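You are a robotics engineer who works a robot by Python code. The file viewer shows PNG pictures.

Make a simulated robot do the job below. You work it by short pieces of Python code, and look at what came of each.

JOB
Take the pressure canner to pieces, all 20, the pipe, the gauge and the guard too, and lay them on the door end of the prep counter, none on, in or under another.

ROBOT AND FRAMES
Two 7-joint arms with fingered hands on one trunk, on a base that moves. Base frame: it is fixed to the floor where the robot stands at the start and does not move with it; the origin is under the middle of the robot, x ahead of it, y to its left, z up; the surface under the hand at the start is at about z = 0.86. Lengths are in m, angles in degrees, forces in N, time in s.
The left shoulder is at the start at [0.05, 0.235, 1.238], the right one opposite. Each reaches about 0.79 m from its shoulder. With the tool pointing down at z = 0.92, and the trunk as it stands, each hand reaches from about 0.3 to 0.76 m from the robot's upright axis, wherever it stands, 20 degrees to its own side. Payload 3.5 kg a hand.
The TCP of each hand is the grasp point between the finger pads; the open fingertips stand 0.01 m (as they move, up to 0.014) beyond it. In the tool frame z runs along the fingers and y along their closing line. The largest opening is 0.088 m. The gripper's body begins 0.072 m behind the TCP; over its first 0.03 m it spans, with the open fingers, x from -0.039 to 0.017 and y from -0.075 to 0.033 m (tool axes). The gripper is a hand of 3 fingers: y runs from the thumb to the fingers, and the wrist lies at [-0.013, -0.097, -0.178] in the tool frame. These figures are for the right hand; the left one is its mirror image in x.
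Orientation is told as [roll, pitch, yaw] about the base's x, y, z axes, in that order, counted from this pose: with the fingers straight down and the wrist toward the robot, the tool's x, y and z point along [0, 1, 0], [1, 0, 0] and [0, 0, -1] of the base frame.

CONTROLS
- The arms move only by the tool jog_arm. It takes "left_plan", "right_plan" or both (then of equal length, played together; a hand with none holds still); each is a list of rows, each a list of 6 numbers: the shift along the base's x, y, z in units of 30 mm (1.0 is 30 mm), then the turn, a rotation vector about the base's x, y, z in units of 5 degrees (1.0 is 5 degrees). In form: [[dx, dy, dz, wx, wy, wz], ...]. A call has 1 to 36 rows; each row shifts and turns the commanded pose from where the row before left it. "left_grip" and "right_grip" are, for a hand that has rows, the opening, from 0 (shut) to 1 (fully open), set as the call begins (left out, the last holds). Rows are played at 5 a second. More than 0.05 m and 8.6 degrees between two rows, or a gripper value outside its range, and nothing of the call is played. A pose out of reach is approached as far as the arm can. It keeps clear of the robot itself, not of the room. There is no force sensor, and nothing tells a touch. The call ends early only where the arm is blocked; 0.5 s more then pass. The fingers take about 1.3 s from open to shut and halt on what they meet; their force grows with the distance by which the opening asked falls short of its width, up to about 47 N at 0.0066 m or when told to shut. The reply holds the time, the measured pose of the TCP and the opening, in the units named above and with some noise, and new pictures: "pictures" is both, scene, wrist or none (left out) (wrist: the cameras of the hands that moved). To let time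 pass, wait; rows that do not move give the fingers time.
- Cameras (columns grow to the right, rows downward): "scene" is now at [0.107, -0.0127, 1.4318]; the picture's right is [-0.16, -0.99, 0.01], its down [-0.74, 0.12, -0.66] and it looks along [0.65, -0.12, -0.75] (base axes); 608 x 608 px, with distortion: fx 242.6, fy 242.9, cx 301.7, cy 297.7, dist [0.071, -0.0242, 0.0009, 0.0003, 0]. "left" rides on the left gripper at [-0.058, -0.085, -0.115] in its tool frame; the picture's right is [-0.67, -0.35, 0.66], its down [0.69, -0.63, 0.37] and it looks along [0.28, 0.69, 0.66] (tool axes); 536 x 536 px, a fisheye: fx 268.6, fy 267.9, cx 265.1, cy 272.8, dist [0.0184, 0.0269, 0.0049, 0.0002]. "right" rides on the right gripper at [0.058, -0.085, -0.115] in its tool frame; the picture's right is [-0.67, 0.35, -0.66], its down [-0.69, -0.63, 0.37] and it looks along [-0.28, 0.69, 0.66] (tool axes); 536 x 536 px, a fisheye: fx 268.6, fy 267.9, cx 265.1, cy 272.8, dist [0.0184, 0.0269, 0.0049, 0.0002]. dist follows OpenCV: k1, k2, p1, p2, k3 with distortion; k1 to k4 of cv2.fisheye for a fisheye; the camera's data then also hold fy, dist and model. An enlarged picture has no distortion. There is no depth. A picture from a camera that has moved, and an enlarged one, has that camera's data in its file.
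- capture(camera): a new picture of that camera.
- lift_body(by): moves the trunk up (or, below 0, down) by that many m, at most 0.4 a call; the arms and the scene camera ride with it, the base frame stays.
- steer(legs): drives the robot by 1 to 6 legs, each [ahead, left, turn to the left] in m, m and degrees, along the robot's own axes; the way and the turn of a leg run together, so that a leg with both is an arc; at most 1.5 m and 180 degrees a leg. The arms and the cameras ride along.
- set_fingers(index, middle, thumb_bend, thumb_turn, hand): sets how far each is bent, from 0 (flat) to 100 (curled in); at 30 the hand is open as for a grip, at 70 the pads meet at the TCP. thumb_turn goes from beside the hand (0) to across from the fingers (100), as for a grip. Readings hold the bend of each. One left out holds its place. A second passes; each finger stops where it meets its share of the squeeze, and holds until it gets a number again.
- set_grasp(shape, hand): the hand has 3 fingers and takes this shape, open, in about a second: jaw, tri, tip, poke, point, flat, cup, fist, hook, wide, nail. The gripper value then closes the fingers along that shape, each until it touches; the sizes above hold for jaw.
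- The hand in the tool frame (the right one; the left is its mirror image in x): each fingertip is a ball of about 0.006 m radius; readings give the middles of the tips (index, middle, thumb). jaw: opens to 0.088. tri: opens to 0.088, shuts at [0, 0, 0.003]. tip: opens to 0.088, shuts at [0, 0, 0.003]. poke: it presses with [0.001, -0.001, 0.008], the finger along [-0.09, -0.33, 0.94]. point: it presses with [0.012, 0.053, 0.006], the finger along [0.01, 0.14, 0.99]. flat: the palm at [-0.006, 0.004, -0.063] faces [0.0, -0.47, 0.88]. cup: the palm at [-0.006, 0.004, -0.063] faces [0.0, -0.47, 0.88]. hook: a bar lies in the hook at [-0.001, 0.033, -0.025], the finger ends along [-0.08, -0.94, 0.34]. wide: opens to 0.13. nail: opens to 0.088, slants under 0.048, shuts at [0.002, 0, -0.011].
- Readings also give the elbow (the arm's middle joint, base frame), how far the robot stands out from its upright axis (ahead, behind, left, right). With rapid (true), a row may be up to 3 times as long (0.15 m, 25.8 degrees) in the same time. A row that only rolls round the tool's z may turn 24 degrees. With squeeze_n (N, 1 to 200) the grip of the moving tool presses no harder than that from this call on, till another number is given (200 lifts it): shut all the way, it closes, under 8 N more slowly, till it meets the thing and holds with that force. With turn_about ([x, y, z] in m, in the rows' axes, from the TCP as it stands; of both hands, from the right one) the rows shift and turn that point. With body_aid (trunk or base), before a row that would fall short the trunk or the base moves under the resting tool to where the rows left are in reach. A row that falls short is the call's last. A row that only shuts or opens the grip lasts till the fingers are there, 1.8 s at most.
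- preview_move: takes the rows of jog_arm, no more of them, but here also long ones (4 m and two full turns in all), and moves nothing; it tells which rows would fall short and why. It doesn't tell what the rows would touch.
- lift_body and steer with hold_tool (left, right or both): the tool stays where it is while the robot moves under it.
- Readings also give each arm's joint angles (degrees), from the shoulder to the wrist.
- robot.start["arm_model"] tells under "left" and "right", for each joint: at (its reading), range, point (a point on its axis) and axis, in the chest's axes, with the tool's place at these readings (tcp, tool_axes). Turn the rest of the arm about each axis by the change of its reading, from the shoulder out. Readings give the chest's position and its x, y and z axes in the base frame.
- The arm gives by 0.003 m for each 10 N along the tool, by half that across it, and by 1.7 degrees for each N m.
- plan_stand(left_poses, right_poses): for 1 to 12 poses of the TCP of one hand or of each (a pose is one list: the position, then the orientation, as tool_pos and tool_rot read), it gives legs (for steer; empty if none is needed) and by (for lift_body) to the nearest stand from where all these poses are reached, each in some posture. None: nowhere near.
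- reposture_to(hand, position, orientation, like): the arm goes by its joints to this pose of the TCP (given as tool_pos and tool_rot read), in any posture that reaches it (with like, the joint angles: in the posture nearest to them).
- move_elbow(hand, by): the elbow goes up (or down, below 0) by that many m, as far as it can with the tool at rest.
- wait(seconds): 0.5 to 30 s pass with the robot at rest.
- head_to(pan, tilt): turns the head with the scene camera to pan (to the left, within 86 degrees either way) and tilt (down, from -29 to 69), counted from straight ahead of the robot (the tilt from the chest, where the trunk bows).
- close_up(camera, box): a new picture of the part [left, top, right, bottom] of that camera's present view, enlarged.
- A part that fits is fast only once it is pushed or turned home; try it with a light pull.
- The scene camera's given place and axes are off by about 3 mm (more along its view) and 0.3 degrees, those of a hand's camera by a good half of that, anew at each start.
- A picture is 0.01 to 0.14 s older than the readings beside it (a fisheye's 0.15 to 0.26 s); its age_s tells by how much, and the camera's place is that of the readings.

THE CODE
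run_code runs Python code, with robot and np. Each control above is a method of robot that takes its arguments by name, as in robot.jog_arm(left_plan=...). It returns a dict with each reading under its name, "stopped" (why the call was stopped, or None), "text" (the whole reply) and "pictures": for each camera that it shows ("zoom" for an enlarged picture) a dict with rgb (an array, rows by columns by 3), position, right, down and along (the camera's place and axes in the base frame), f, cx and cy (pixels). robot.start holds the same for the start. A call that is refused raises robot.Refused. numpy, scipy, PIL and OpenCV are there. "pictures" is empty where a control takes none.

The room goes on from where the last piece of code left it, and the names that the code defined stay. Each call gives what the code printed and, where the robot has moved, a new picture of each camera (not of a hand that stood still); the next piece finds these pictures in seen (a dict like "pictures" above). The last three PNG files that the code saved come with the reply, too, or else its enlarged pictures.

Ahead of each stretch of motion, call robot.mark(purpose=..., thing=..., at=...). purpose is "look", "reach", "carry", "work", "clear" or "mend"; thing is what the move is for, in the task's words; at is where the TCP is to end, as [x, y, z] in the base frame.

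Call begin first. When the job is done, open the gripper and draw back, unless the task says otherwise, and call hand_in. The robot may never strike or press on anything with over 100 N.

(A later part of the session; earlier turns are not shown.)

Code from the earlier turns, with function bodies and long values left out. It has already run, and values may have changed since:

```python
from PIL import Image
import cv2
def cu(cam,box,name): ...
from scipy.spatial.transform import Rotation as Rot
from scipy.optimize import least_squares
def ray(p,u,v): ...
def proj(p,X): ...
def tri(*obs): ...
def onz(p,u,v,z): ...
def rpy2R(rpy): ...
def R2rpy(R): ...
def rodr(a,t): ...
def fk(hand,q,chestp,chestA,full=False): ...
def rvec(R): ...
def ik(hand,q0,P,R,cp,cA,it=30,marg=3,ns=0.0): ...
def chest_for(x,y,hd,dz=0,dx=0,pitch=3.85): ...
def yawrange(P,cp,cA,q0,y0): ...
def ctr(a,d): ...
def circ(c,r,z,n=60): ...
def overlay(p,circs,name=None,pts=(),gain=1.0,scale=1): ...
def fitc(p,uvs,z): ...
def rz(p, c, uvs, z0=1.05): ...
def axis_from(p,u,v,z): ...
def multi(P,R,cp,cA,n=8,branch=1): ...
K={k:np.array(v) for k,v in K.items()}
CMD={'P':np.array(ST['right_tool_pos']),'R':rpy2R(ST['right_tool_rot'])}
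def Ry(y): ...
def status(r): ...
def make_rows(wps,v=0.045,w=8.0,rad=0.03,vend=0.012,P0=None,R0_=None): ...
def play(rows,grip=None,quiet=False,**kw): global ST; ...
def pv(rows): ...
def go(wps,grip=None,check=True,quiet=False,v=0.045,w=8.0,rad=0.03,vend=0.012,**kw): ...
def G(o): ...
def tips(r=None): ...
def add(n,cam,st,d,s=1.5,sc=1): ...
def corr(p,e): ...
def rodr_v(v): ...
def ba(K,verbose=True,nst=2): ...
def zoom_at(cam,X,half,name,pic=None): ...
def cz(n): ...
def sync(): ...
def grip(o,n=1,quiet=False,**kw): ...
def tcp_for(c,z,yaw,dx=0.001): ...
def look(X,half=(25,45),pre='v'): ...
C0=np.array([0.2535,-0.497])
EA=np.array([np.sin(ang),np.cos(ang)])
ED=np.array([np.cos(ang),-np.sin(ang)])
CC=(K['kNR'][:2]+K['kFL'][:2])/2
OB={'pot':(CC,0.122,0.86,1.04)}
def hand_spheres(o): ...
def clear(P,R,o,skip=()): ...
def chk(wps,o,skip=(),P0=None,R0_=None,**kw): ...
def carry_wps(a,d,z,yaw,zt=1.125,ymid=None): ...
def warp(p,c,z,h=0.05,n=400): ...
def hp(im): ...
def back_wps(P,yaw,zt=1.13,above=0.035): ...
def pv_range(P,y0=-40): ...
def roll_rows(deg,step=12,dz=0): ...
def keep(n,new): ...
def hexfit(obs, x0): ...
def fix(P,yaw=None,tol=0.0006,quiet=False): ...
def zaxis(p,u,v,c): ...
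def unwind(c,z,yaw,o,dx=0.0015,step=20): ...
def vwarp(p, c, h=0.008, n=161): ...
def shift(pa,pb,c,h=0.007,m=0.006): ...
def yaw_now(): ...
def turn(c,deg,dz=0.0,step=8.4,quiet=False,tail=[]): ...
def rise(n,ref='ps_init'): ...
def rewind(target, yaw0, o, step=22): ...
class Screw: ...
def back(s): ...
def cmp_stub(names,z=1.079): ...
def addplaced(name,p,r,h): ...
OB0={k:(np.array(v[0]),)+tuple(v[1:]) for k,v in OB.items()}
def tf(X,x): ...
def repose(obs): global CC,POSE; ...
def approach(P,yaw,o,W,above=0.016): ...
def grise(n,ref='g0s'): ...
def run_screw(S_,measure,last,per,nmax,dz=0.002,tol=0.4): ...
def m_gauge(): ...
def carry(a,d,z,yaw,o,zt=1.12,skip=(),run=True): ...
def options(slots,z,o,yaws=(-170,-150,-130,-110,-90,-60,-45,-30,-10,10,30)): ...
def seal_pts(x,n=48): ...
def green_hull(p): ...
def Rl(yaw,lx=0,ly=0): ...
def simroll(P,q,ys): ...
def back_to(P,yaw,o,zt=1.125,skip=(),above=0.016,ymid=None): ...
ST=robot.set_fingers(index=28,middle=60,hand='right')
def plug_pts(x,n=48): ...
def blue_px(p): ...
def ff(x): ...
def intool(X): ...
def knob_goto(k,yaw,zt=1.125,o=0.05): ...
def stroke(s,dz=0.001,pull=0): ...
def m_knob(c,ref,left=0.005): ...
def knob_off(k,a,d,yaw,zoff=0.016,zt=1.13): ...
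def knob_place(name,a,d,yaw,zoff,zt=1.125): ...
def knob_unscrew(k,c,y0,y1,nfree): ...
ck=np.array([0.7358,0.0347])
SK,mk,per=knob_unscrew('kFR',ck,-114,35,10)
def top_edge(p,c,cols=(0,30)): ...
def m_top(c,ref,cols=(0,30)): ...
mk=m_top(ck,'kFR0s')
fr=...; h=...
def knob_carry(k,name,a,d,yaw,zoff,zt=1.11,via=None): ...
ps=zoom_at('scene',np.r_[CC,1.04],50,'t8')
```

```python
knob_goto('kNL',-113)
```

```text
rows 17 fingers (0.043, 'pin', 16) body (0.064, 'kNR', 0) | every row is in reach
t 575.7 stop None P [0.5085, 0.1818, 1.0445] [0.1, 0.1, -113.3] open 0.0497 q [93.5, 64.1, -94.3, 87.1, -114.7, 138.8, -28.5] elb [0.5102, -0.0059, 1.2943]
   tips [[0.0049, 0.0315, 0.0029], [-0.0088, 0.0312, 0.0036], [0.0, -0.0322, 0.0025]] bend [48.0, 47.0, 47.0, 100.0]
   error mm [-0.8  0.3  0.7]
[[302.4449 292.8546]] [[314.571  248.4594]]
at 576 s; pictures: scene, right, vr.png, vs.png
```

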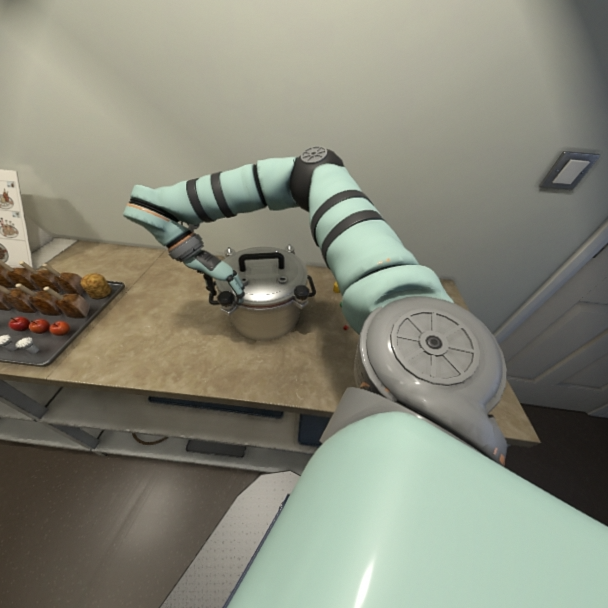

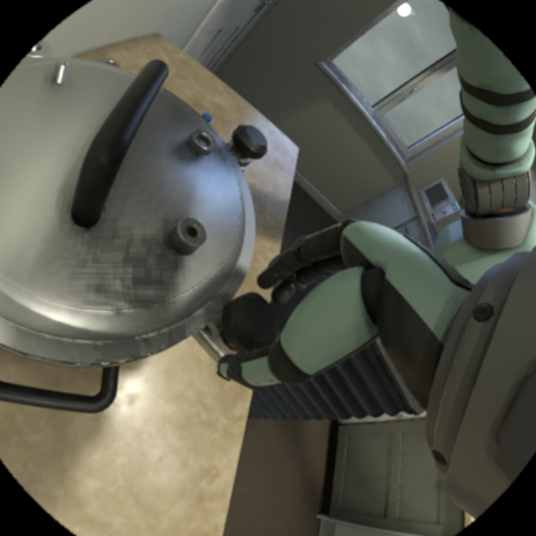

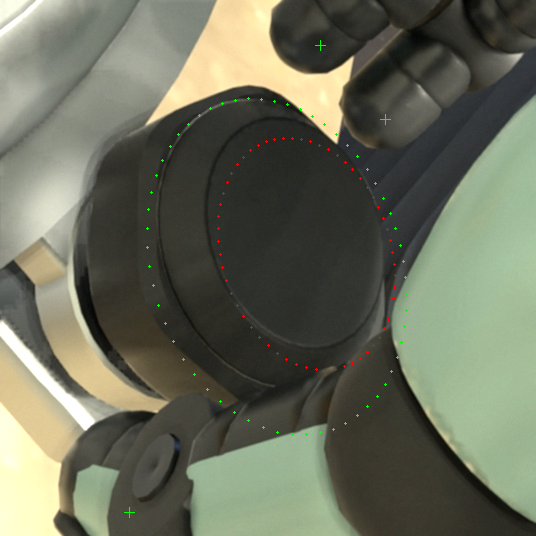

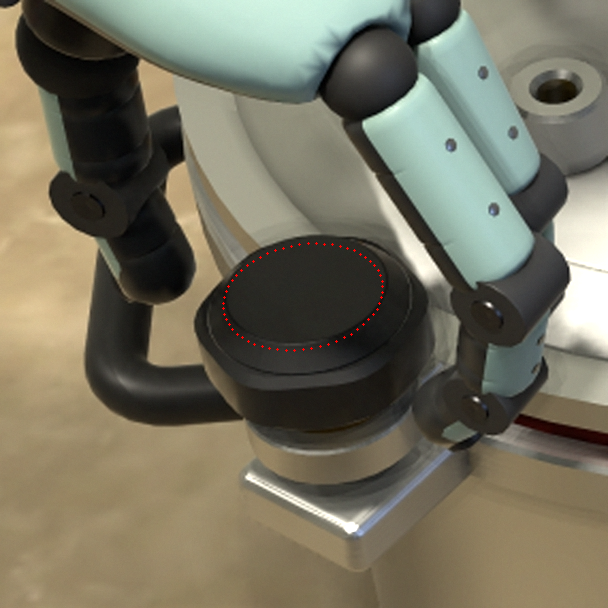

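```python
X,res=tri((cz('kNL0s'),303,289),(cz('kNL0r'),301,230));print(X,res,K['kNL'],intool(X))
ck=0.5*(X[:2]+K['kNL'][:2])
SK,_,per=knob_unscrew('kNL',ck,-113,70,8)
_=look(np.r_[ck,1.045],(20,50))
```

```text
[0.5085 0.1818 1.0502] [0.9477 0.9477] [0.5068 0.1825 1.0504] [-0.   0.  -5.7]
stroke 1 t 582.2 None P [0.5065, 0.1828, 1.0441] [0.2, 0.1, 69.9] dz mm -0.1 open 0.0297 0.0276 [[0.0058, 0.0186, 0.0028], [-0.0083, 0.0196, 0.0041], [0.0013, -0.0238, 0.0028]]
at 582 s; pictures: scene, right, kNL1s.png, vs.png, vr.png
```

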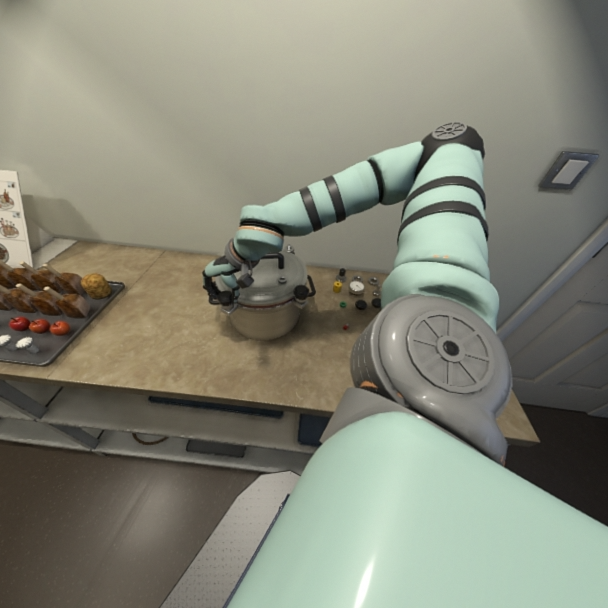

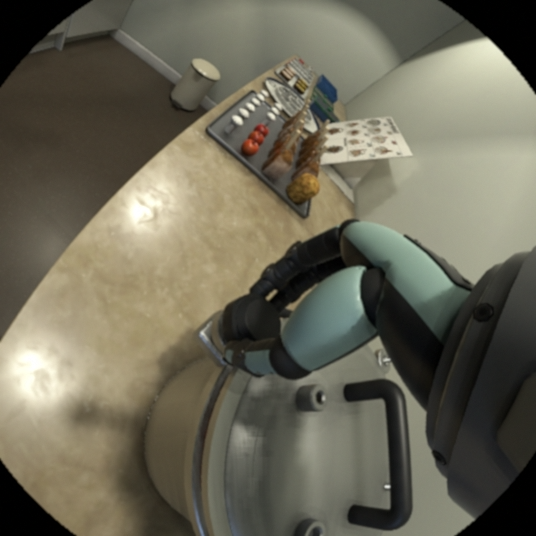

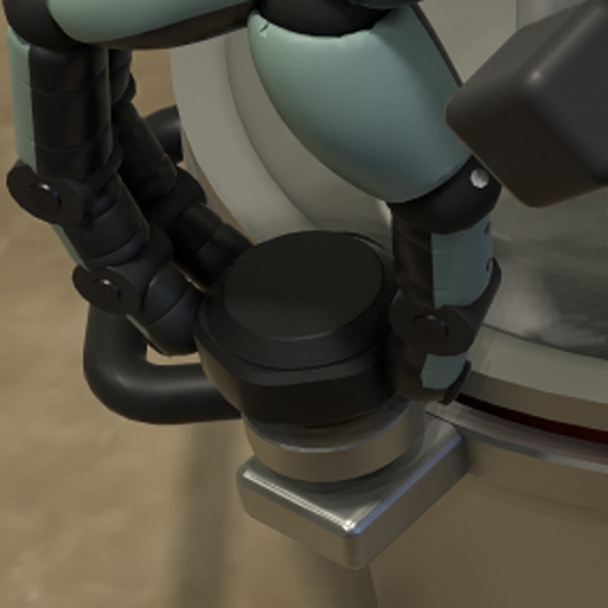

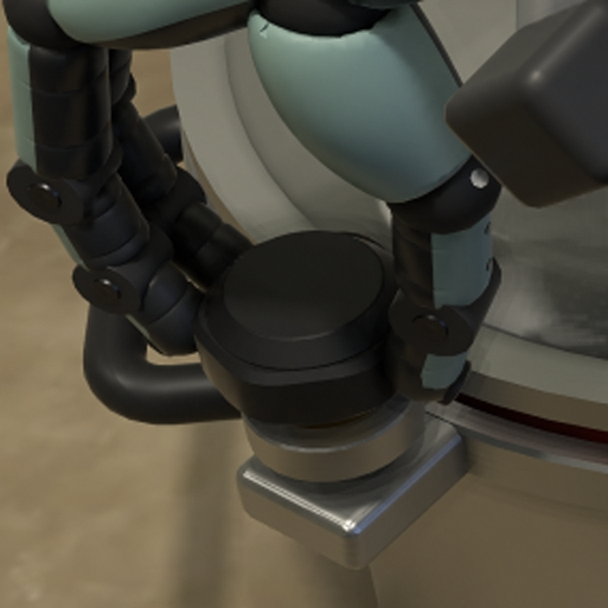

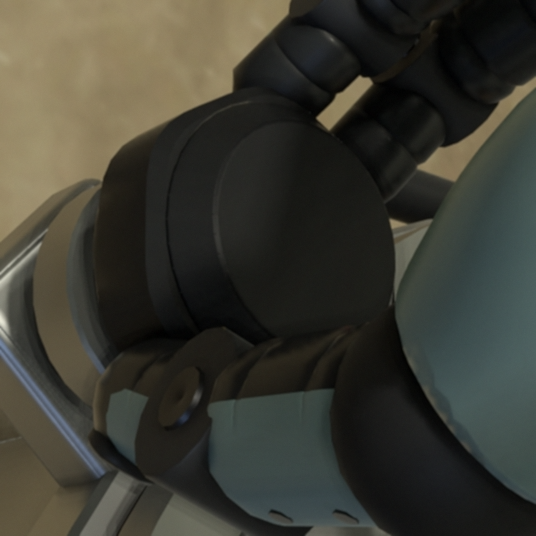

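```python
mk=m_top(ck,'kNL0s',(0,25));h=mk();print(h)
SK.z=1.0452
h,fr=run_screw(SK,mk,h,0.62,6,dz=0.0012,tol=0.8)
if not fr: h,fr=run_screw(SK,mk,h,0.62,2,dz=0.0035,tol=0.8)
print(h,fr);_=look(np.r_[ck,1.045],(20,50))
```

```text
0.5946564217131254
   start error mm [-1.   1.6  0.6]
stroke 2 t 593.0 None P [0.5061, 0.1848, 1.0455] [0.1, 0.0, 70.1] dz mm 1.1 open 0.028 0.0268 [[0.0056, 0.0181, 0.0027], [-0.0099, 0.0189, 0.0037], [0.0017, -0.0235, 0.0037]]
   rise 1.13 step 0.53
   start error mm [ 0.5 -0.3  1. ]
stroke 3 t 603.3 None P [0.5067, 0.1835, 1.0461] [-0.2, 0.2, 70.0] dz mm 0.6 open 0.031 0.0293 [[0.0045, 0.0183, 0.0033], [-0.0092, 0.0202, 0.0028], [0.0008, -0.0231, 0.0031]]
   rise 2.02 step 0.89
   start error mm [ 0.5 -0.3  0.9]
stroke 4 t 613.5 None P [0.5053, 0.1825, 1.0485] [0.1, 0.0, 69.8] dz mm 1.4 open 0.0304 0.0288 [[0.0064, 0.0187, 0.0032], [-0.0096, 0.0206, 0.0028], [0.0001, -0.022, 0.0021]]
   rise 2.58 step 0.57
   start error mm [-0.  -0.9 -1.4]
stroke 5 t 624.7 None P [0.5056, 0.1823, 1.0475] [0.2, -0.1, 70.0] dz mm 0.4 open 0.03 0.0279 [[0.0055, 0.0183, 0.0027], [-0.0094, 0.02, 0.0035], [0.0007, -0.023, 0.0021]]
   rise 3.24 step 0.66
   start error mm [-0.5  1.   1.3]
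stroke 6 t 634.1 None P [0.505, 0.1821, 1.0499] [0.1, 0.0, 70.3] dz mm 3.1 open 0.0299 0.0286 [[0.005, 0.0203, 0.003], [-0.0085, 0.0204, 0.003], [0.0007, -0.0218, 0.0035]]
   rise 3.78 step 0.54
   start error mm [ 1.6 -0.6 -0.7]
stroke 7 t 644.4 None P [0.5048, 0.1815, 1.0512] [0.1, -0.2, 70.3] dz mm 1.9 open 0.0314 0.0299 [[0.0055, 0.021, 0.0033], [-0.0082, 0.022, 0.0036], [0.0005, -0.0211, 0.0018]]
   rise 4.35 step 0.57
   start error mm [-1.6  1.5 -0.5]
stroke 8 t 654.5 None P [0.5059, 0.1837, 1.054] [0.0, 0.3, 70.4] dz mm 4.4 open 0.0309 0.0288 [[0.0052, 0.0192, 0.0028], [-0.0088, 0.0208, 0.0034], [0.0006, -0.0226, 0.0033]]
   rise 7.26 step 2.91
7.256789625160081 True
at 654 s; pictures: scene, right, vs.png, vr.png
```

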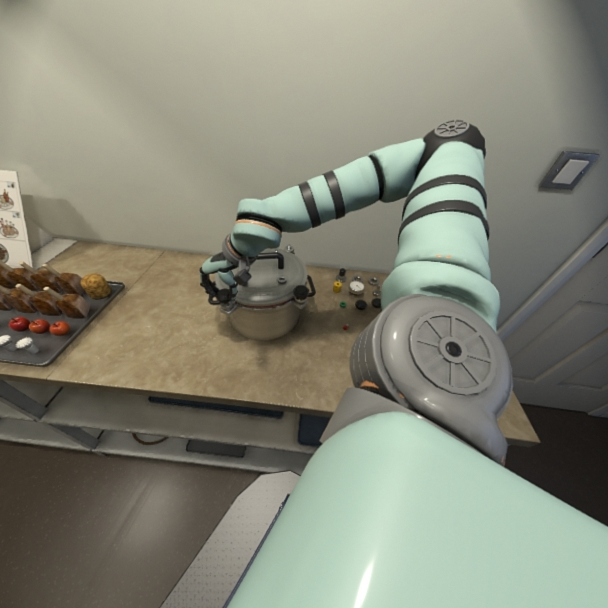

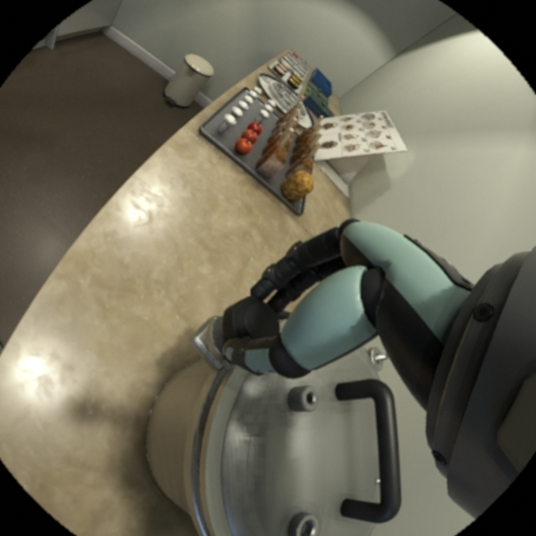

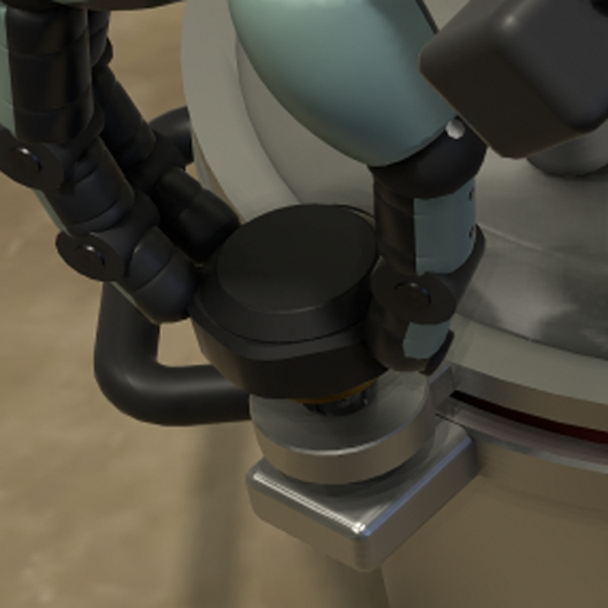

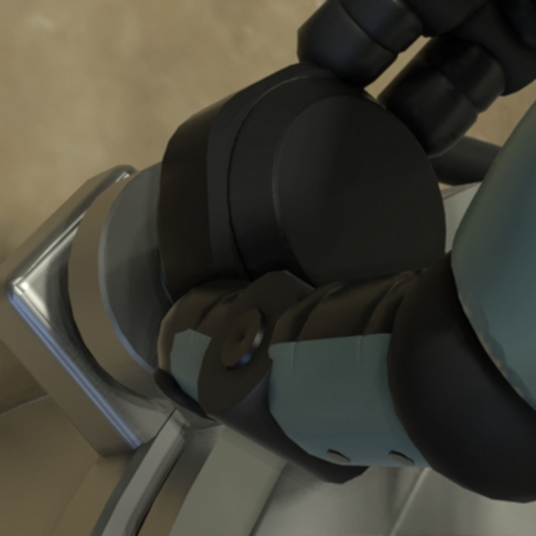

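```python
_=knob_carry('kNL','knob3',0.30,0.298,-90,0.0185,zt=1.115)
for y0 in(-130,-113): print(pv_range(np.r_[K['kNR'][:2],1.046],-60))
```

```text
rows 28 fingers (0.017, 'p_plug', 27) body (0.038, 'p_knob2', 27) | every row is in reach
   released: [(np.float64(0.015513697371295751), 'p_plug'), (np.float64(0.03772162333444366), 'p_knob2')]
t 661.1 stop None P [0.594, -0.2452, 0.8804] [0.2, -0.1, -90.3] open 0.0208 q [79.1, 108.8, -134.0, 103.8, -125.9, 74.3, -42.5] elb [0.4599, -0.2448, 1.3029]
   tips [[0.0055, 0.0159, 0.0033], [-0.0091, 0.0161, 0.003], [-0.0003, -0.0158, 0.0016]] bend [61.0, 61.0, 60.0, 100.0]
Traceback (most recent call last):
  File "code126", line 1, in <module>
    _=knob_carry('kNL','knob3',0.30,0.298,-90,0.0185,zt=1.115)
  File "code122", line 8, in knob_carry
    assert ST['right_opening']>0.024
           ^^^^^^^^^^^^^^^^^^^^^^^^^
AssertionError
at 661 s; pictures: scene, right
```

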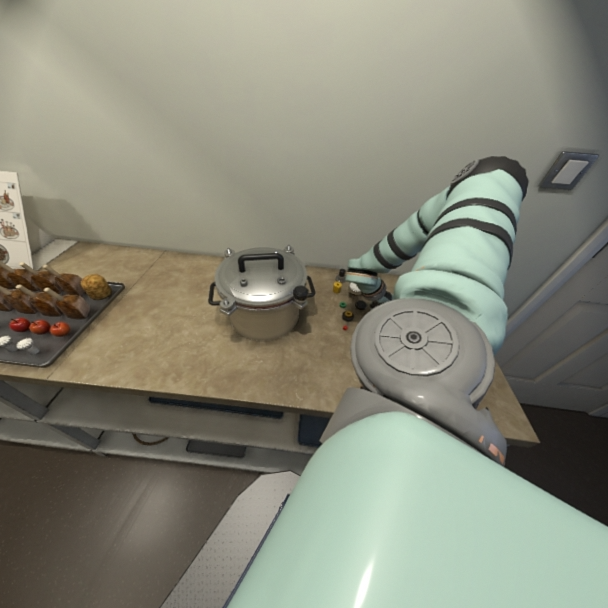

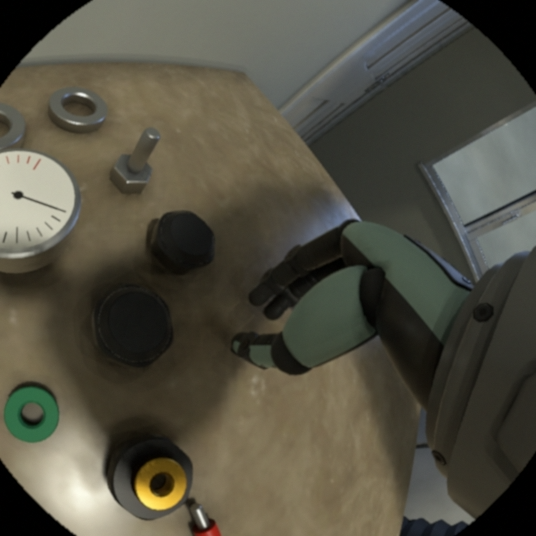

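```python
import inspect
ps,pr=look(np.array([0.585,-0.145,0.87]),(40,80),'v')
r=robot.capture(camera='right');Image.fromarray(r['pictures']['right']['rgb']).save('w.png')
print(ST['right_tool_pos'],ST['right_tool_rot'])
```

```text
[0.594, -0.2452, 0.8804] [0.2, -0.1, -90.3]
at 661 s; pictures: vs.png, vr.png, w.png
```

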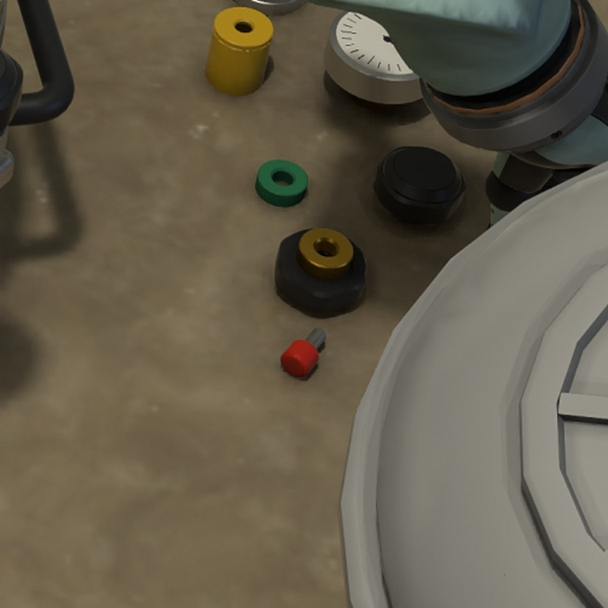

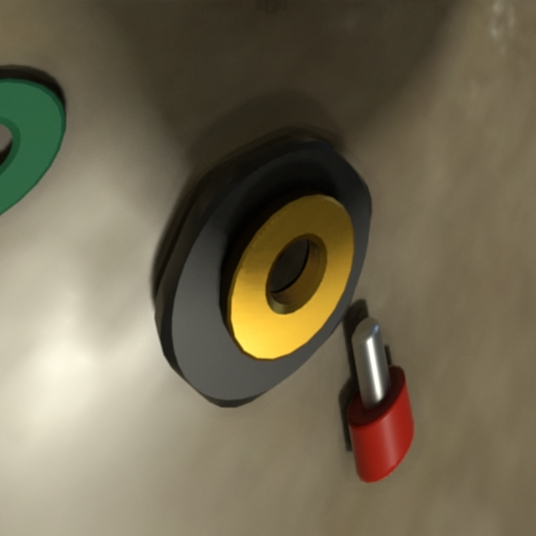

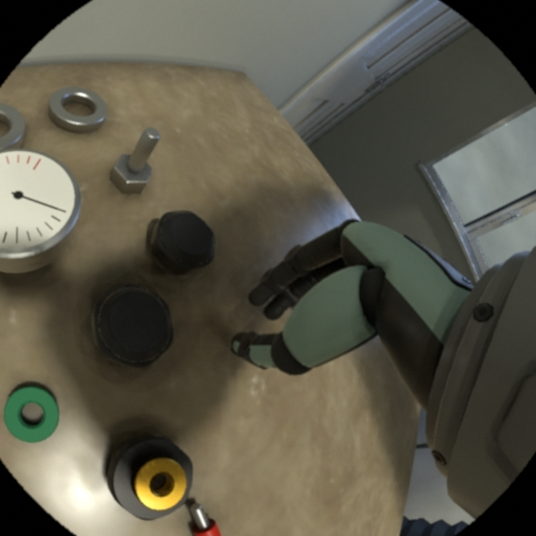

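```python
X,e=tri((ps,326,248),(pr,296,275));print('knob3 hole',X,e)
T,e=tri((ps,319,333),(pr,369,325));print('pin tip',T,e)
H,e=tri((ps,299,358),(pr,381,430));print('pin head',H,e)
print('gap mm',(np.linalg.norm(T[:2]-X[:2])-0.0188)*1000)
print('a,d',(X[:2]-C0)@EA,(X[:2]-C0)@ED)
addplaced('knob3',X[:2],0.019,0.025)
OB['p_pin']=(H[:2],0.016,0.86,0.874)
OB.pop('pin',None)
print(pv_range(tcp_for(K['kNR'],1.0452,-40),-40))
```

```text
knob3 hole [ 0.6002 -0.1491  0.8839] [0.1893 0.1893]
pin tip [ 0.57   -0.1445  0.8665] [1.0226 1.0226]
pin head [ 0.5573 -0.133   0.8671] [0.0404 0.0404]
gap mm 11.720917899881877
a,d 0.39807469789927524 0.28768896886614076
[(-290, 'ok'), (190, '(row 35: joint 2, 5 at its end (1 is at the shoulder); short by 0.002 m and 5.0 degrees; a')]
at 661 s; pictures: scene
```

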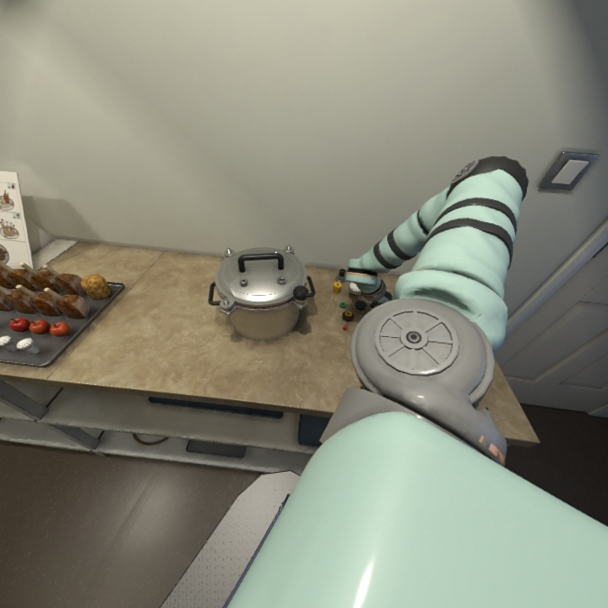

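```python
k='kNR';P=tcp_for(K[k],1.0452,-170,0.001)
c=CMD['P'].copy();u=(P[:2]-c[:2])/np.linalg.norm(P[:2]-c[:2])
W=[(c+[0,0,0.08],None),(np.r_[c[:2]+u*0.04,1.11],-114),(np.r_[P[:2],1.125],-170),(P,-170)]
print(chk(W,0.05,(k,'pot'),rad=0.022))
pre,_,_=make_rows(W,v=0.12,w=20);print(len(pre))
print(robot.preview_move(right_plan=pre+[[0,0,0,0,0,2.5]]*20)['text'][:400])
for yw in range(-170,90,20): print(yw,[(round(float(a),3),b) for a,b in clear(P,Ry(yw),0.05,(k,))])
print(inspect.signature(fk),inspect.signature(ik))
```

```text
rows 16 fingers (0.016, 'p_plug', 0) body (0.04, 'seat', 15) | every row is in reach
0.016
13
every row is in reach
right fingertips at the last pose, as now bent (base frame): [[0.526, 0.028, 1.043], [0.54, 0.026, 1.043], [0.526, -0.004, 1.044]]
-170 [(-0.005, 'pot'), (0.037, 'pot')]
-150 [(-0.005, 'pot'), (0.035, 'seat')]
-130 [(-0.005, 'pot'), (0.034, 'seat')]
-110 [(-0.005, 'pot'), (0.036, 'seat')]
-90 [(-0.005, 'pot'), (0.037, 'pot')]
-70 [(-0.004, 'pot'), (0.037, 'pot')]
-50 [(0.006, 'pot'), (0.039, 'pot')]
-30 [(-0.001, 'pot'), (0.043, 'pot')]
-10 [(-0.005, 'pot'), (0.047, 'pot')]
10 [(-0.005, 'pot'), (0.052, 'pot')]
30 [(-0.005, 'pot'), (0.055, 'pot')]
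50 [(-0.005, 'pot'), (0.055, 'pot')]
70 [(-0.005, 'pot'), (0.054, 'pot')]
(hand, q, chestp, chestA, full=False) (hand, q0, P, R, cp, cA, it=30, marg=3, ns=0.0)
at 661 s; pictures: scene
```

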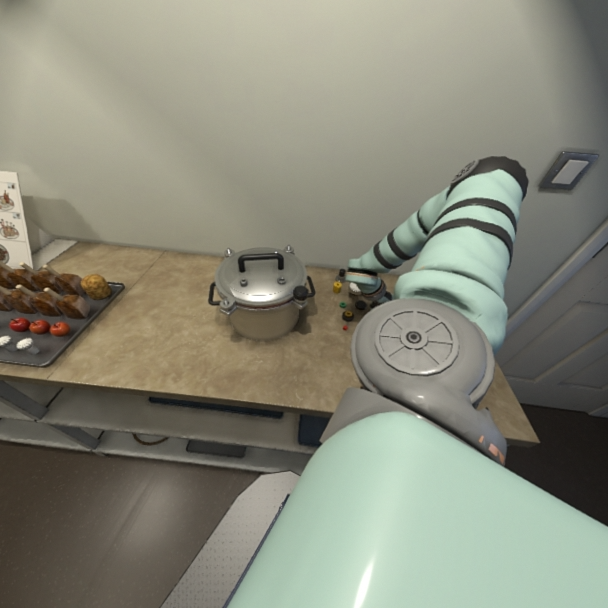

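```python
knob_goto('kNR',-170)
```

```text
rows 16 fingers (0.023, 'seat', 15) body (0.04, 'seat', 15) | every row is in reach
t 665.6 stop None P [0.5298, 0.0085, 1.0458] [0.1, -0.1, -170.2] open 0.0487 q [59.2, 101.1, -66.6, 101.3, -88.7, 119.0, 14.1] elb [0.4862, -0.2056, 1.2947]
   tips [[0.0052, 0.0311, 0.0038], [-0.0092, 0.0308, 0.0029], [0.0001, -0.0313, 0.0021]] bend [47.0, 47.0, 49.0, 100.0]
   error mm [-0.1  1.  -0.6]
[[319.2906 288.1772]] [[315.1822 252.114 ]]
at 666 s; pictures: scene, right, vr.png, vs.png
```

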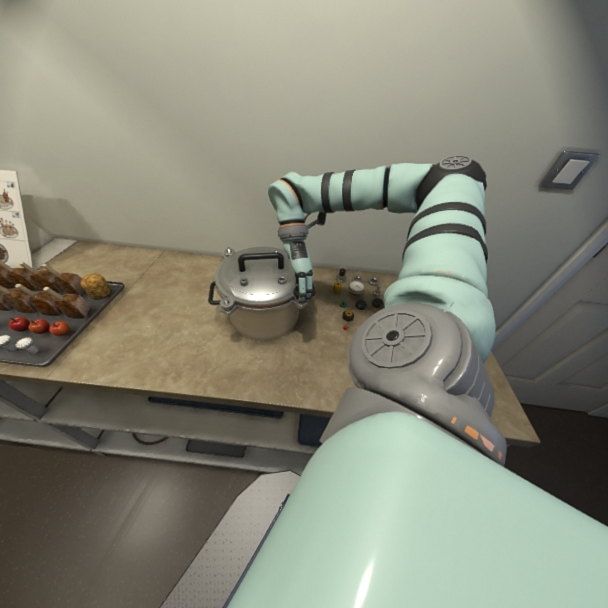

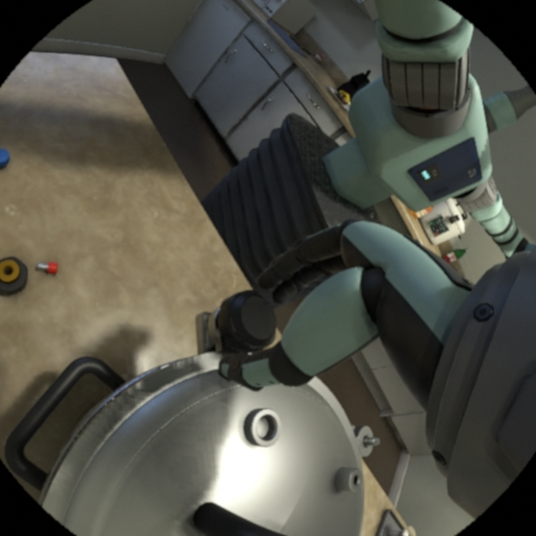

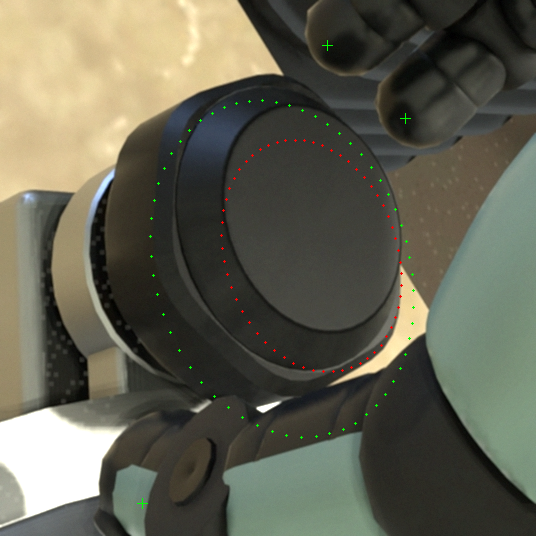

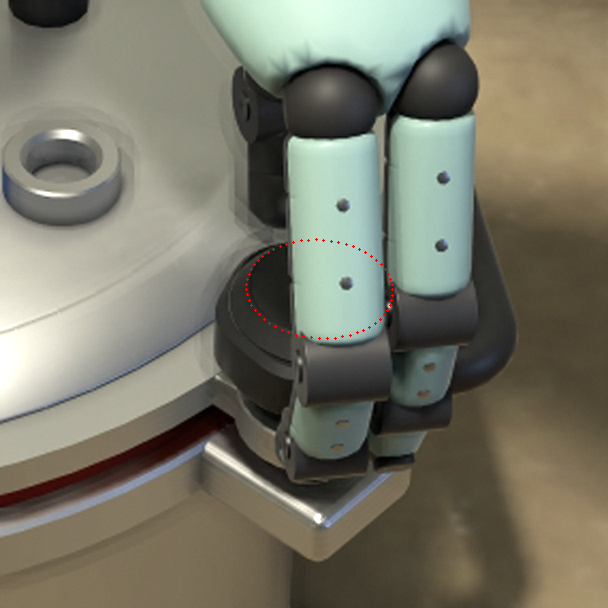

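```python
pr=cz('kNR0r');ps=cz('kNR0s')
uv=[(225,185),(240,128),(283,104),(340,125),(385,185),(399,245),(380,305),(335,331),(280,310),(240,255)]
Pts=np.array([onz(pr,u,v,1.0497)[:2] for u,v in uv])
f=least_squares(lambda x:np.linalg.norm(Pts-x[:2],axis=1)-x[2],[0.53,0.01,0.0128]);print(f.x,np.abs(f.fun).max())
cw=f.x[:2];print('in tool',intool(np.r_[cw,1.0497]))
overlay(ps,[(cw,0.0128,1.0497),(cw,0.0188,1.0455)],'vs',gain=1.5)
overlay(pr,[(cw,0.0128,1.0497),(cw,0.0188,1.0455),(cw,0.0188,1.035)],'vr',tips(),gain=1.8);
```

```text
[0.5261 0.0078 0.0126] 0.0004364532875584439
in tool [ 0.1  3.8 -3.9]
at 666 s; pictures: vs.png, vr.png
```

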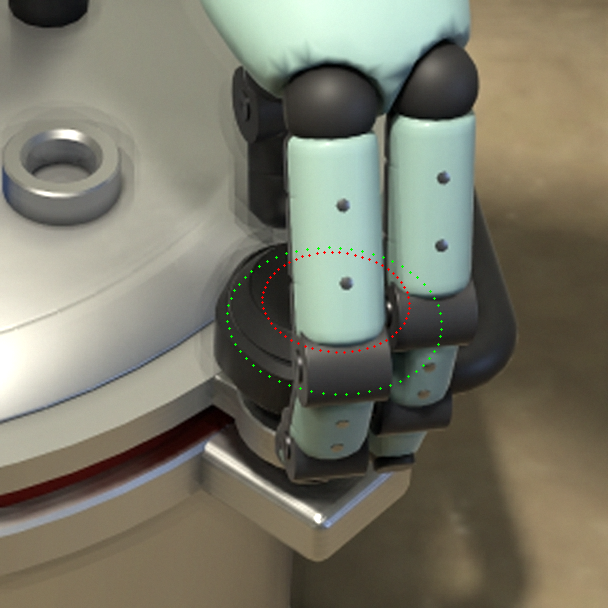

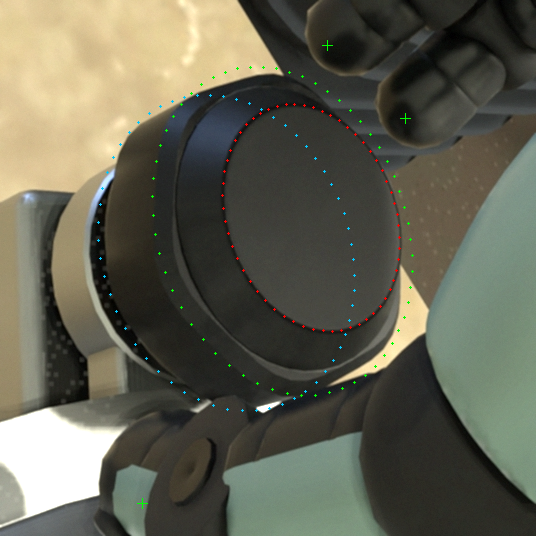

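```python
overlay(ps,[(K['kNR'],0.0128,1.0497),(K['kNR'],0.0168,1.0455)],'vs',tips(),gain=1.8);print(tips(),ps['position'])
```

```text
[[ 0.5    -0.0019  1.0421]
 [ 0.4979  0.0123  1.0429]
 [ 0.5607  0.0137  1.0436]] [0.1073 0.0509 1.4347]
at 666 s; pictures: vs.png
```

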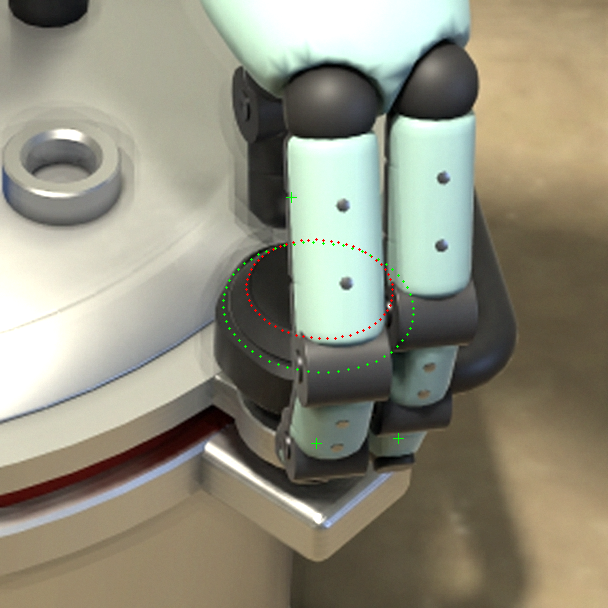

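```python
cN=np.array([0.5275,0.009])
robot.mark(purpose='work',thing='knob',at=list(np.r_[cN,1.049]))
S=Screw(cN,1.0445,-170,75,0.048,15,CMD['P'].copy(),dx=0.0006);S.shut=0.02
S.start=S.start+np.r_[tcp_for(cN,1.0445,-170,0.0006)-np.array(ST['right_tool_pos'])]*0.7
print(pv(roll_rows(245,8.4)))
S.stroke(dz=0.0009);per=245/360*1.25;S.z+=per/1000
ps,pr=look(np.r_[cN,1.045],(20,50));keep('vs','kNR1s');keep('vr','kNR1r');status(ST)
overlay(ps,[(K['kNR'],0.0128,1.0505)],'vs',tips(),gain=1.8);overlay(pr,[(cN,0.0128,1.0505)],'vr',tips(),gain=1.8);
```

```text
every row is in reach
stroke 1 t 672.2 None P [0.5254, 0.0089, 1.0552] [-0.8, 0.1, -0.5] dz mm 9.4 open 0.03 0.0269 [[0.0041, 0.0175, 0.002], [-0.0085, 0.0188, 0.0016], [-0.0013, -0.0143, 0.0014]]
t 672.2 stop None P [0.5254, 0.0089, 1.0552] [-0.8, 0.1, -0.5] open 0.0269 q [-1.1, 147.7, -21.5, 144.0, -132.2, 50.8, -65.3] elb [0.3736, -0.1615, 1.4662]
   tips [[0.0041, 0.0175, 0.002], [-0.0085, 0.0188, 0.0016], [-0.0013, -0.0143, 0.0014]] bend [61.0, 60.0, 59.0, 100.0]
at 672 s; pictures: scene, right, vs.png, vr.png
```

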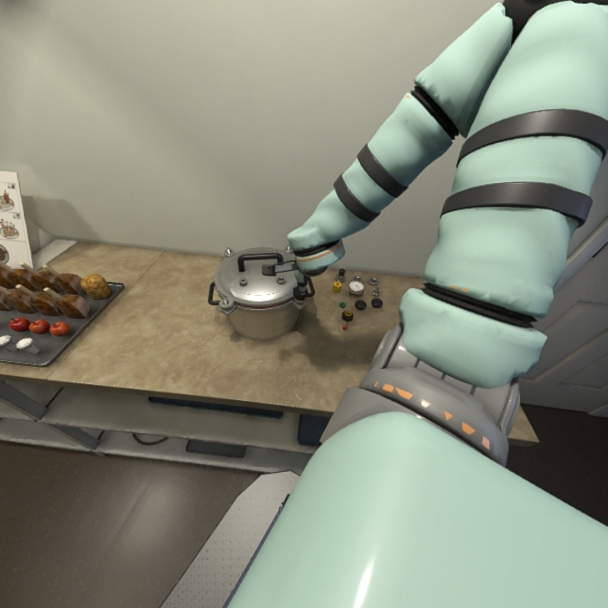

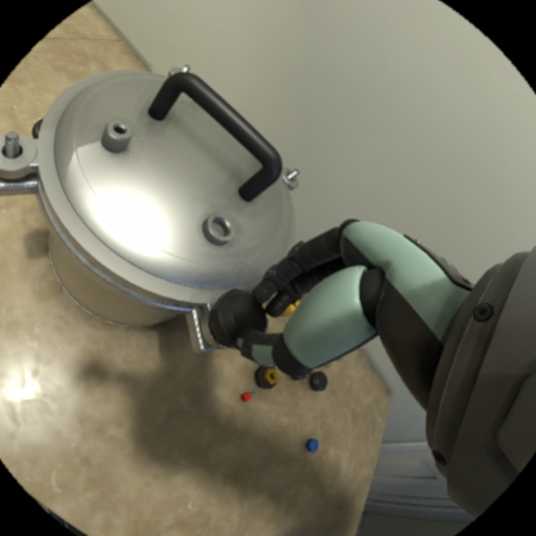

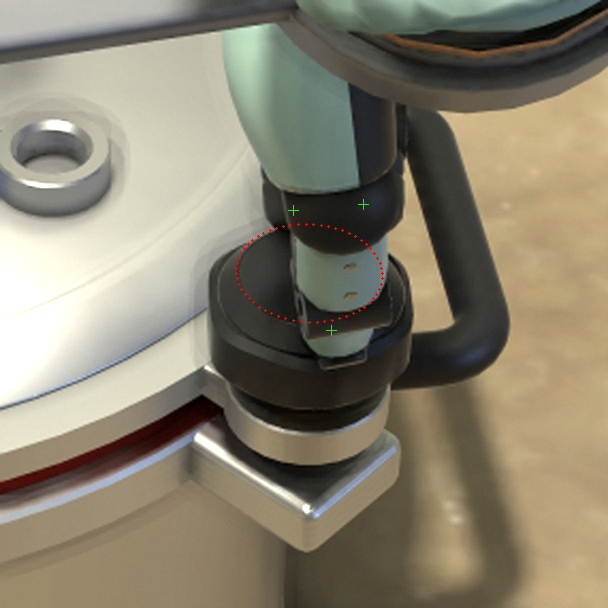

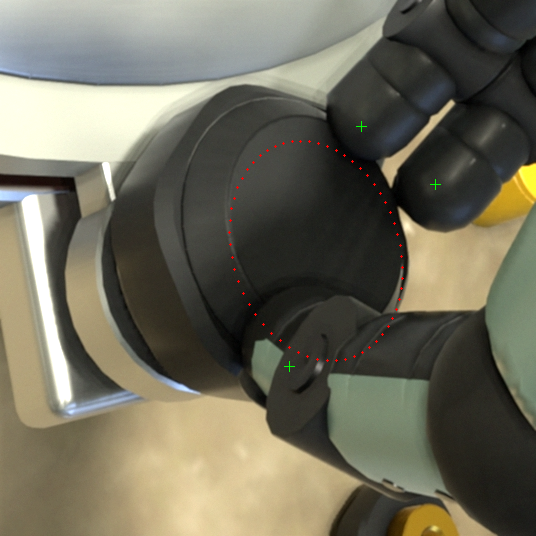

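```python
print(ST['text']);print(robot.start['arm_model']['right'].keys() if isinstance(robot.start['arm_model']['right'],dict) else '')
am=robot.start['arm_model']['right']
print([j['range'] for j in am['joints']] if 'joints' in am else am)
```

```text
time_s: 672.2
left_tool_pos: [0.0828, 0.5384, 1.2407]
left_tool_rot: [-0.1, 0.1, 52.0]
left_opening: 0.0879
left_shape: jaw
left_bend: [30.0, 30.0, 30.0, 97.0]
left_fingertips: [[-0.0055, 0.0491, 0.0018], [0.0088, 0.0506, 0.0027], [0.0004, -0.0508, 0.001]]
left_joint angles: [80.6, 79.3, -38.6, 117.8, 119.6, -114.7, 94.3]
left_elbow: [-0.2474, 0.4994, 1.3007]
right_tool_pos: [0.5254, 0.0089, 1.0552]
right_tool_rot: [-0.8, 0.1, -0.5]
right_opening: 0.0269
right_shape: jaw
right_bend: [61.0, 60.0, 59.0, 100.0]
right_fingertips: [[0.0041, 0.0175, 0.002], [-0.0085, 0.0188, 0.0016], [-0.0013, -0.0143, 0.0014]]
right_joint angles: [-1.1, 147.7, -21.5, 144.0, -132.2, 50.8, -65.3]
right_elbow: [0.3736, -0.1615, 1.4662]
right hand out of reach, approached as far as the arm can: row 22 (row 22: joint 2, 4 at its end (1 is at the shoulder); short by 0.002 m and 6.0 degrees)
right joints allow a turn about the tool's z of: [320.0, 0.0]
trunk travel left (down, up): [-0.299, 0.155]
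robot x, y, heading: [0.0029, 0.0307, 51.9]
stands out: [0.511, 0.262, 0.552, 0.482]
chest position: [-0.0045, 0.0251, 1.2226]
chest axes: [[0.615, 0.7858, -0.0656], [-0.7875, 0.6163, 0.0001], [0.0405, 0.0516, 0.9978]]
head pan, tilt: [-54.9, 42.0]
dict_keys(['at', 'range', 'point', 'axis', 'slides', 'tcp', 'tool_axes'])
{'at': [110.31, 65.15, -63.25, 125.7, -130.67, 115.34, -132.78], 'range': [[-66.0, 170.0], [-23.0, 147.0], [-147.0, 147.0], [2.0, 144.0], [-164.0, 164.0], [-164.0, 164.0], [-172.0, 172.0]], 'point': [[0.0371, -0.1736, 0.001], [0.0557, -0.2331, 0.0266], [0.1123, -0.291, 0.0666], [0.2579, -0.4041, 0.1729], [0.2815, -0.3152, 0.2004], [0.2837, -0.122, 0.2209], [0.3197, -0.1219, 0.1793]], 'axis': [[-0.0007, -0.9555, 0.295], [0.3492, -0.2767, -0.8953], [0.627, -0.641, 0.4427], [-0.6252, -0.0751, 0.7768], [0.0115, 0.9944, 0.1054], [-0.1539, 0.5889, -0.7935], [0.6543, 0.0014, -0.7562]], 'slides': [False, False, False, False, False, False, False], 'tcp': [0.3924, -0.109, 0.05], 'tool_axes': [[-0.0009, 1.0, 0.0011], [0.9977, 0.0008, 0.0675], [0.0675, 0.0012, -0.9977]]}
at 672 s; pictures: none, as the robot has not moved
```

```python
sync();CMD['R']=Ry(-0.5)
fix=Rot.from_matrix(Ry(-0.5)@rpy2R(ST['right_tool_rot']).T).as_rotvec()
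rows=[[0,0,0.001/0.03]+list(np.degrees(fix)/5),[0,0,0,0,0,-1.0]]+roll_rows(-256.5,18)
print(pv(rows))
pre=rows+[[0,0,-0.011/0.03,0,0,0]]
print(len(pre),pv(pre+roll_rows(217,15)))
cp=np.array(ST['chest position']);cA=np.array(ST['chest axes'])
q=np.array(ST['right_joint angles'])
```

```text
every row is in reach
19 every row is in reach
at 672 s; pictures: scene
```

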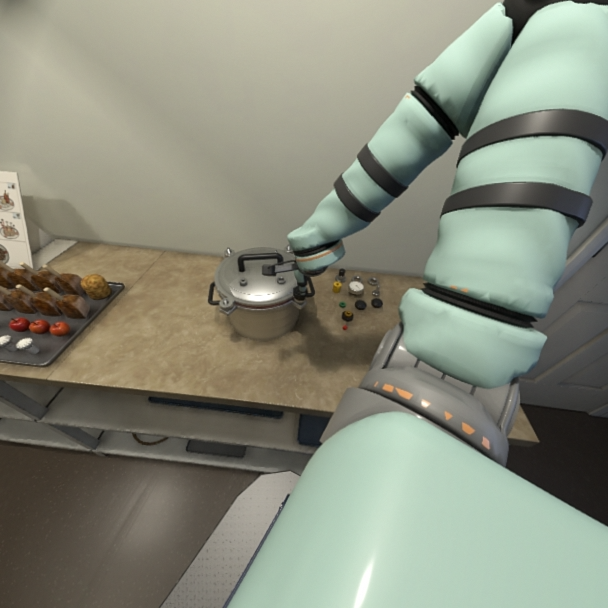

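```python
q=np.array(ST['right_joint angles']);P=np.r_[cN,1.046]
p0,_=fk('right',q,cp,cA);print(p0)
for yw in list(range(-5,-290,-5))+list(range(-280,-20,5)):
    q,ok=ik('right',q,P,Ry(yw),cp,cA)
    if yw%20==0 or not ok:
        _,_,pts,_=fk('right',q,cp,cA,True);print(yw,ok,q.round(0),pts[3].round(3))
```

```text
[0.5231 0.0059 1.0566]
-5 False [  -6.  144.  -16.  141. -131.   56.  -65.] [ 0.39  -0.161  1.453]
-10 False [  -8.  144.  -13.  141. -130.   60.  -63.] [ 0.393 -0.157  1.452]
-20 True [ -13.  144.   -7.  139. -125.   67.  -60.] [ 0.4   -0.146  1.448]
-40 True [ -22.  144.    4.  132. -114.   79.  -55.] [ 0.414 -0.127  1.439]
-60 True [ -30.  144.   12.  124. -105.   89.  -49.] [ 0.426 -0.112  1.427]
-80 True [-36. 144.  17. 116. -96.  96. -44.] [ 0.436 -0.103  1.415]
-100 True [-41. 144.  20. 108. -87. 101. -37.] [ 0.444 -0.098  1.405]
-120 True [-45. 142.  21. 101. -79. 105. -29.] [ 0.451 -0.102  1.394]
-140 True [-47. 139.  22.  96. -71. 106. -18.] [ 0.457 -0.115  1.383]
-160 True [-48. 134.  22.  93. -64. 104.  -3.] [ 0.461 -0.138  1.373]
-180 True [-45. 128.  21.  94. -57.  99.  14.] [ 0.461 -0.17   1.362]
-200 True [-39. 118.  19.  97. -56.  91.  36.] [ 0.456 -0.214  1.342]
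-220 True [-33. 102.  24. 102. -67.  87.  64.] [ 0.445 -0.27   1.286]
-240 True [-38.  91.  35. 109. -75.  79.  90.] [ 0.424 -0.304  1.25 ]
-260 True [-43.  85.  42. 116. -84.  70. 117.] [ 0.403 -0.327  1.232]
-280 True [-47.  81.  47. 124. -98.  63. 147.] [ 0.386 -0.341  1.227]
-280 True [-48.  81.  47. 124. -98.  62. 147.] [ 0.386 -0.341  1.229]
-260 True [-44.  85.  43. 116. -83.  69. 117.] [ 0.403 -0.327  1.236]
-240 True [-39.  92.  36. 109. -74.  78.  90.] [ 0.424 -0.304  1.254]
-220 True [-34. 103.  25. 102. -66.  87.  64.] [ 0.445 -0.269  1.289]
-200 True [-37. 119.  17.  97. -55.  91.  35.] [ 0.456 -0.212  1.344]
-180 True [-44. 129.  19.  94. -56.  98.  13.] [ 0.46  -0.167  1.366]
-160 True [-47. 135.  20.  93. -63. 104.  -4.] [ 0.46  -0.135  1.376]
-140 True [-46. 140.  20.  96. -70. 106. -18.] [ 0.456 -0.112  1.386]
-120 True [-44. 143.  20. 101. -78. 104. -29.] [ 0.45  -0.099  1.396]
-100 True [-41. 144.  19. 108. -87. 101. -37.] [ 0.443 -0.097  1.406]
-80 True [-36. 144.  18. 116. -96.  96. -44.] [ 0.436 -0.103  1.415]
-60 True [ -30.  143.   14.  124. -106.   91.  -50.] [ 0.429 -0.117  1.423]
-40 True [ -23.  140.    7.  132. -118.   85.  -57.] [ 0.423 -0.141  1.426]
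at 672 s; pictures: none, as the robot has not moved
```

```python
robot.mark(purpose='work',thing='knob',at=list(np.r_[cN,1.046]))
play(rows,grip=G(0.048))
print([l for l in ST['text'].split('\n') if 'reach' in l or 'allow' in l])
ps,pr=look(np.r_[cN,1.045],(20,50));keep('vs','kNR2s');keep('vr','kNR2r')
overlay(ps,[(K['kNR'],0.0128,1.0503)],'vs',tips(),gain=1.8);overlay(pr,[(cN,0.0128,1.0503)],'vr',tips(),gain=1.8);
```

```text
t 676.8 stop None P [0.5231, 0.0073, 1.0467] [0.4, 1.1, 97.8] open 0.0482 q [-46.9, 84.6, 45.7, 118.8, -85.1, 68.2, 121.1] elb [0.4024, -0.3271, 1.243]
   tips [[0.0047, 0.0297, 0.0029], [-0.0089, 0.0302, 0.0047], [-0.0002, -0.0308, 0.002]] bend [48.0, 48.0, 49.0, 100.0]
["right joints allow a turn about the tool's z of: [30.0, -250.0]"]
at 677 s; pictures: scene, right, vs.png, vr.png
```

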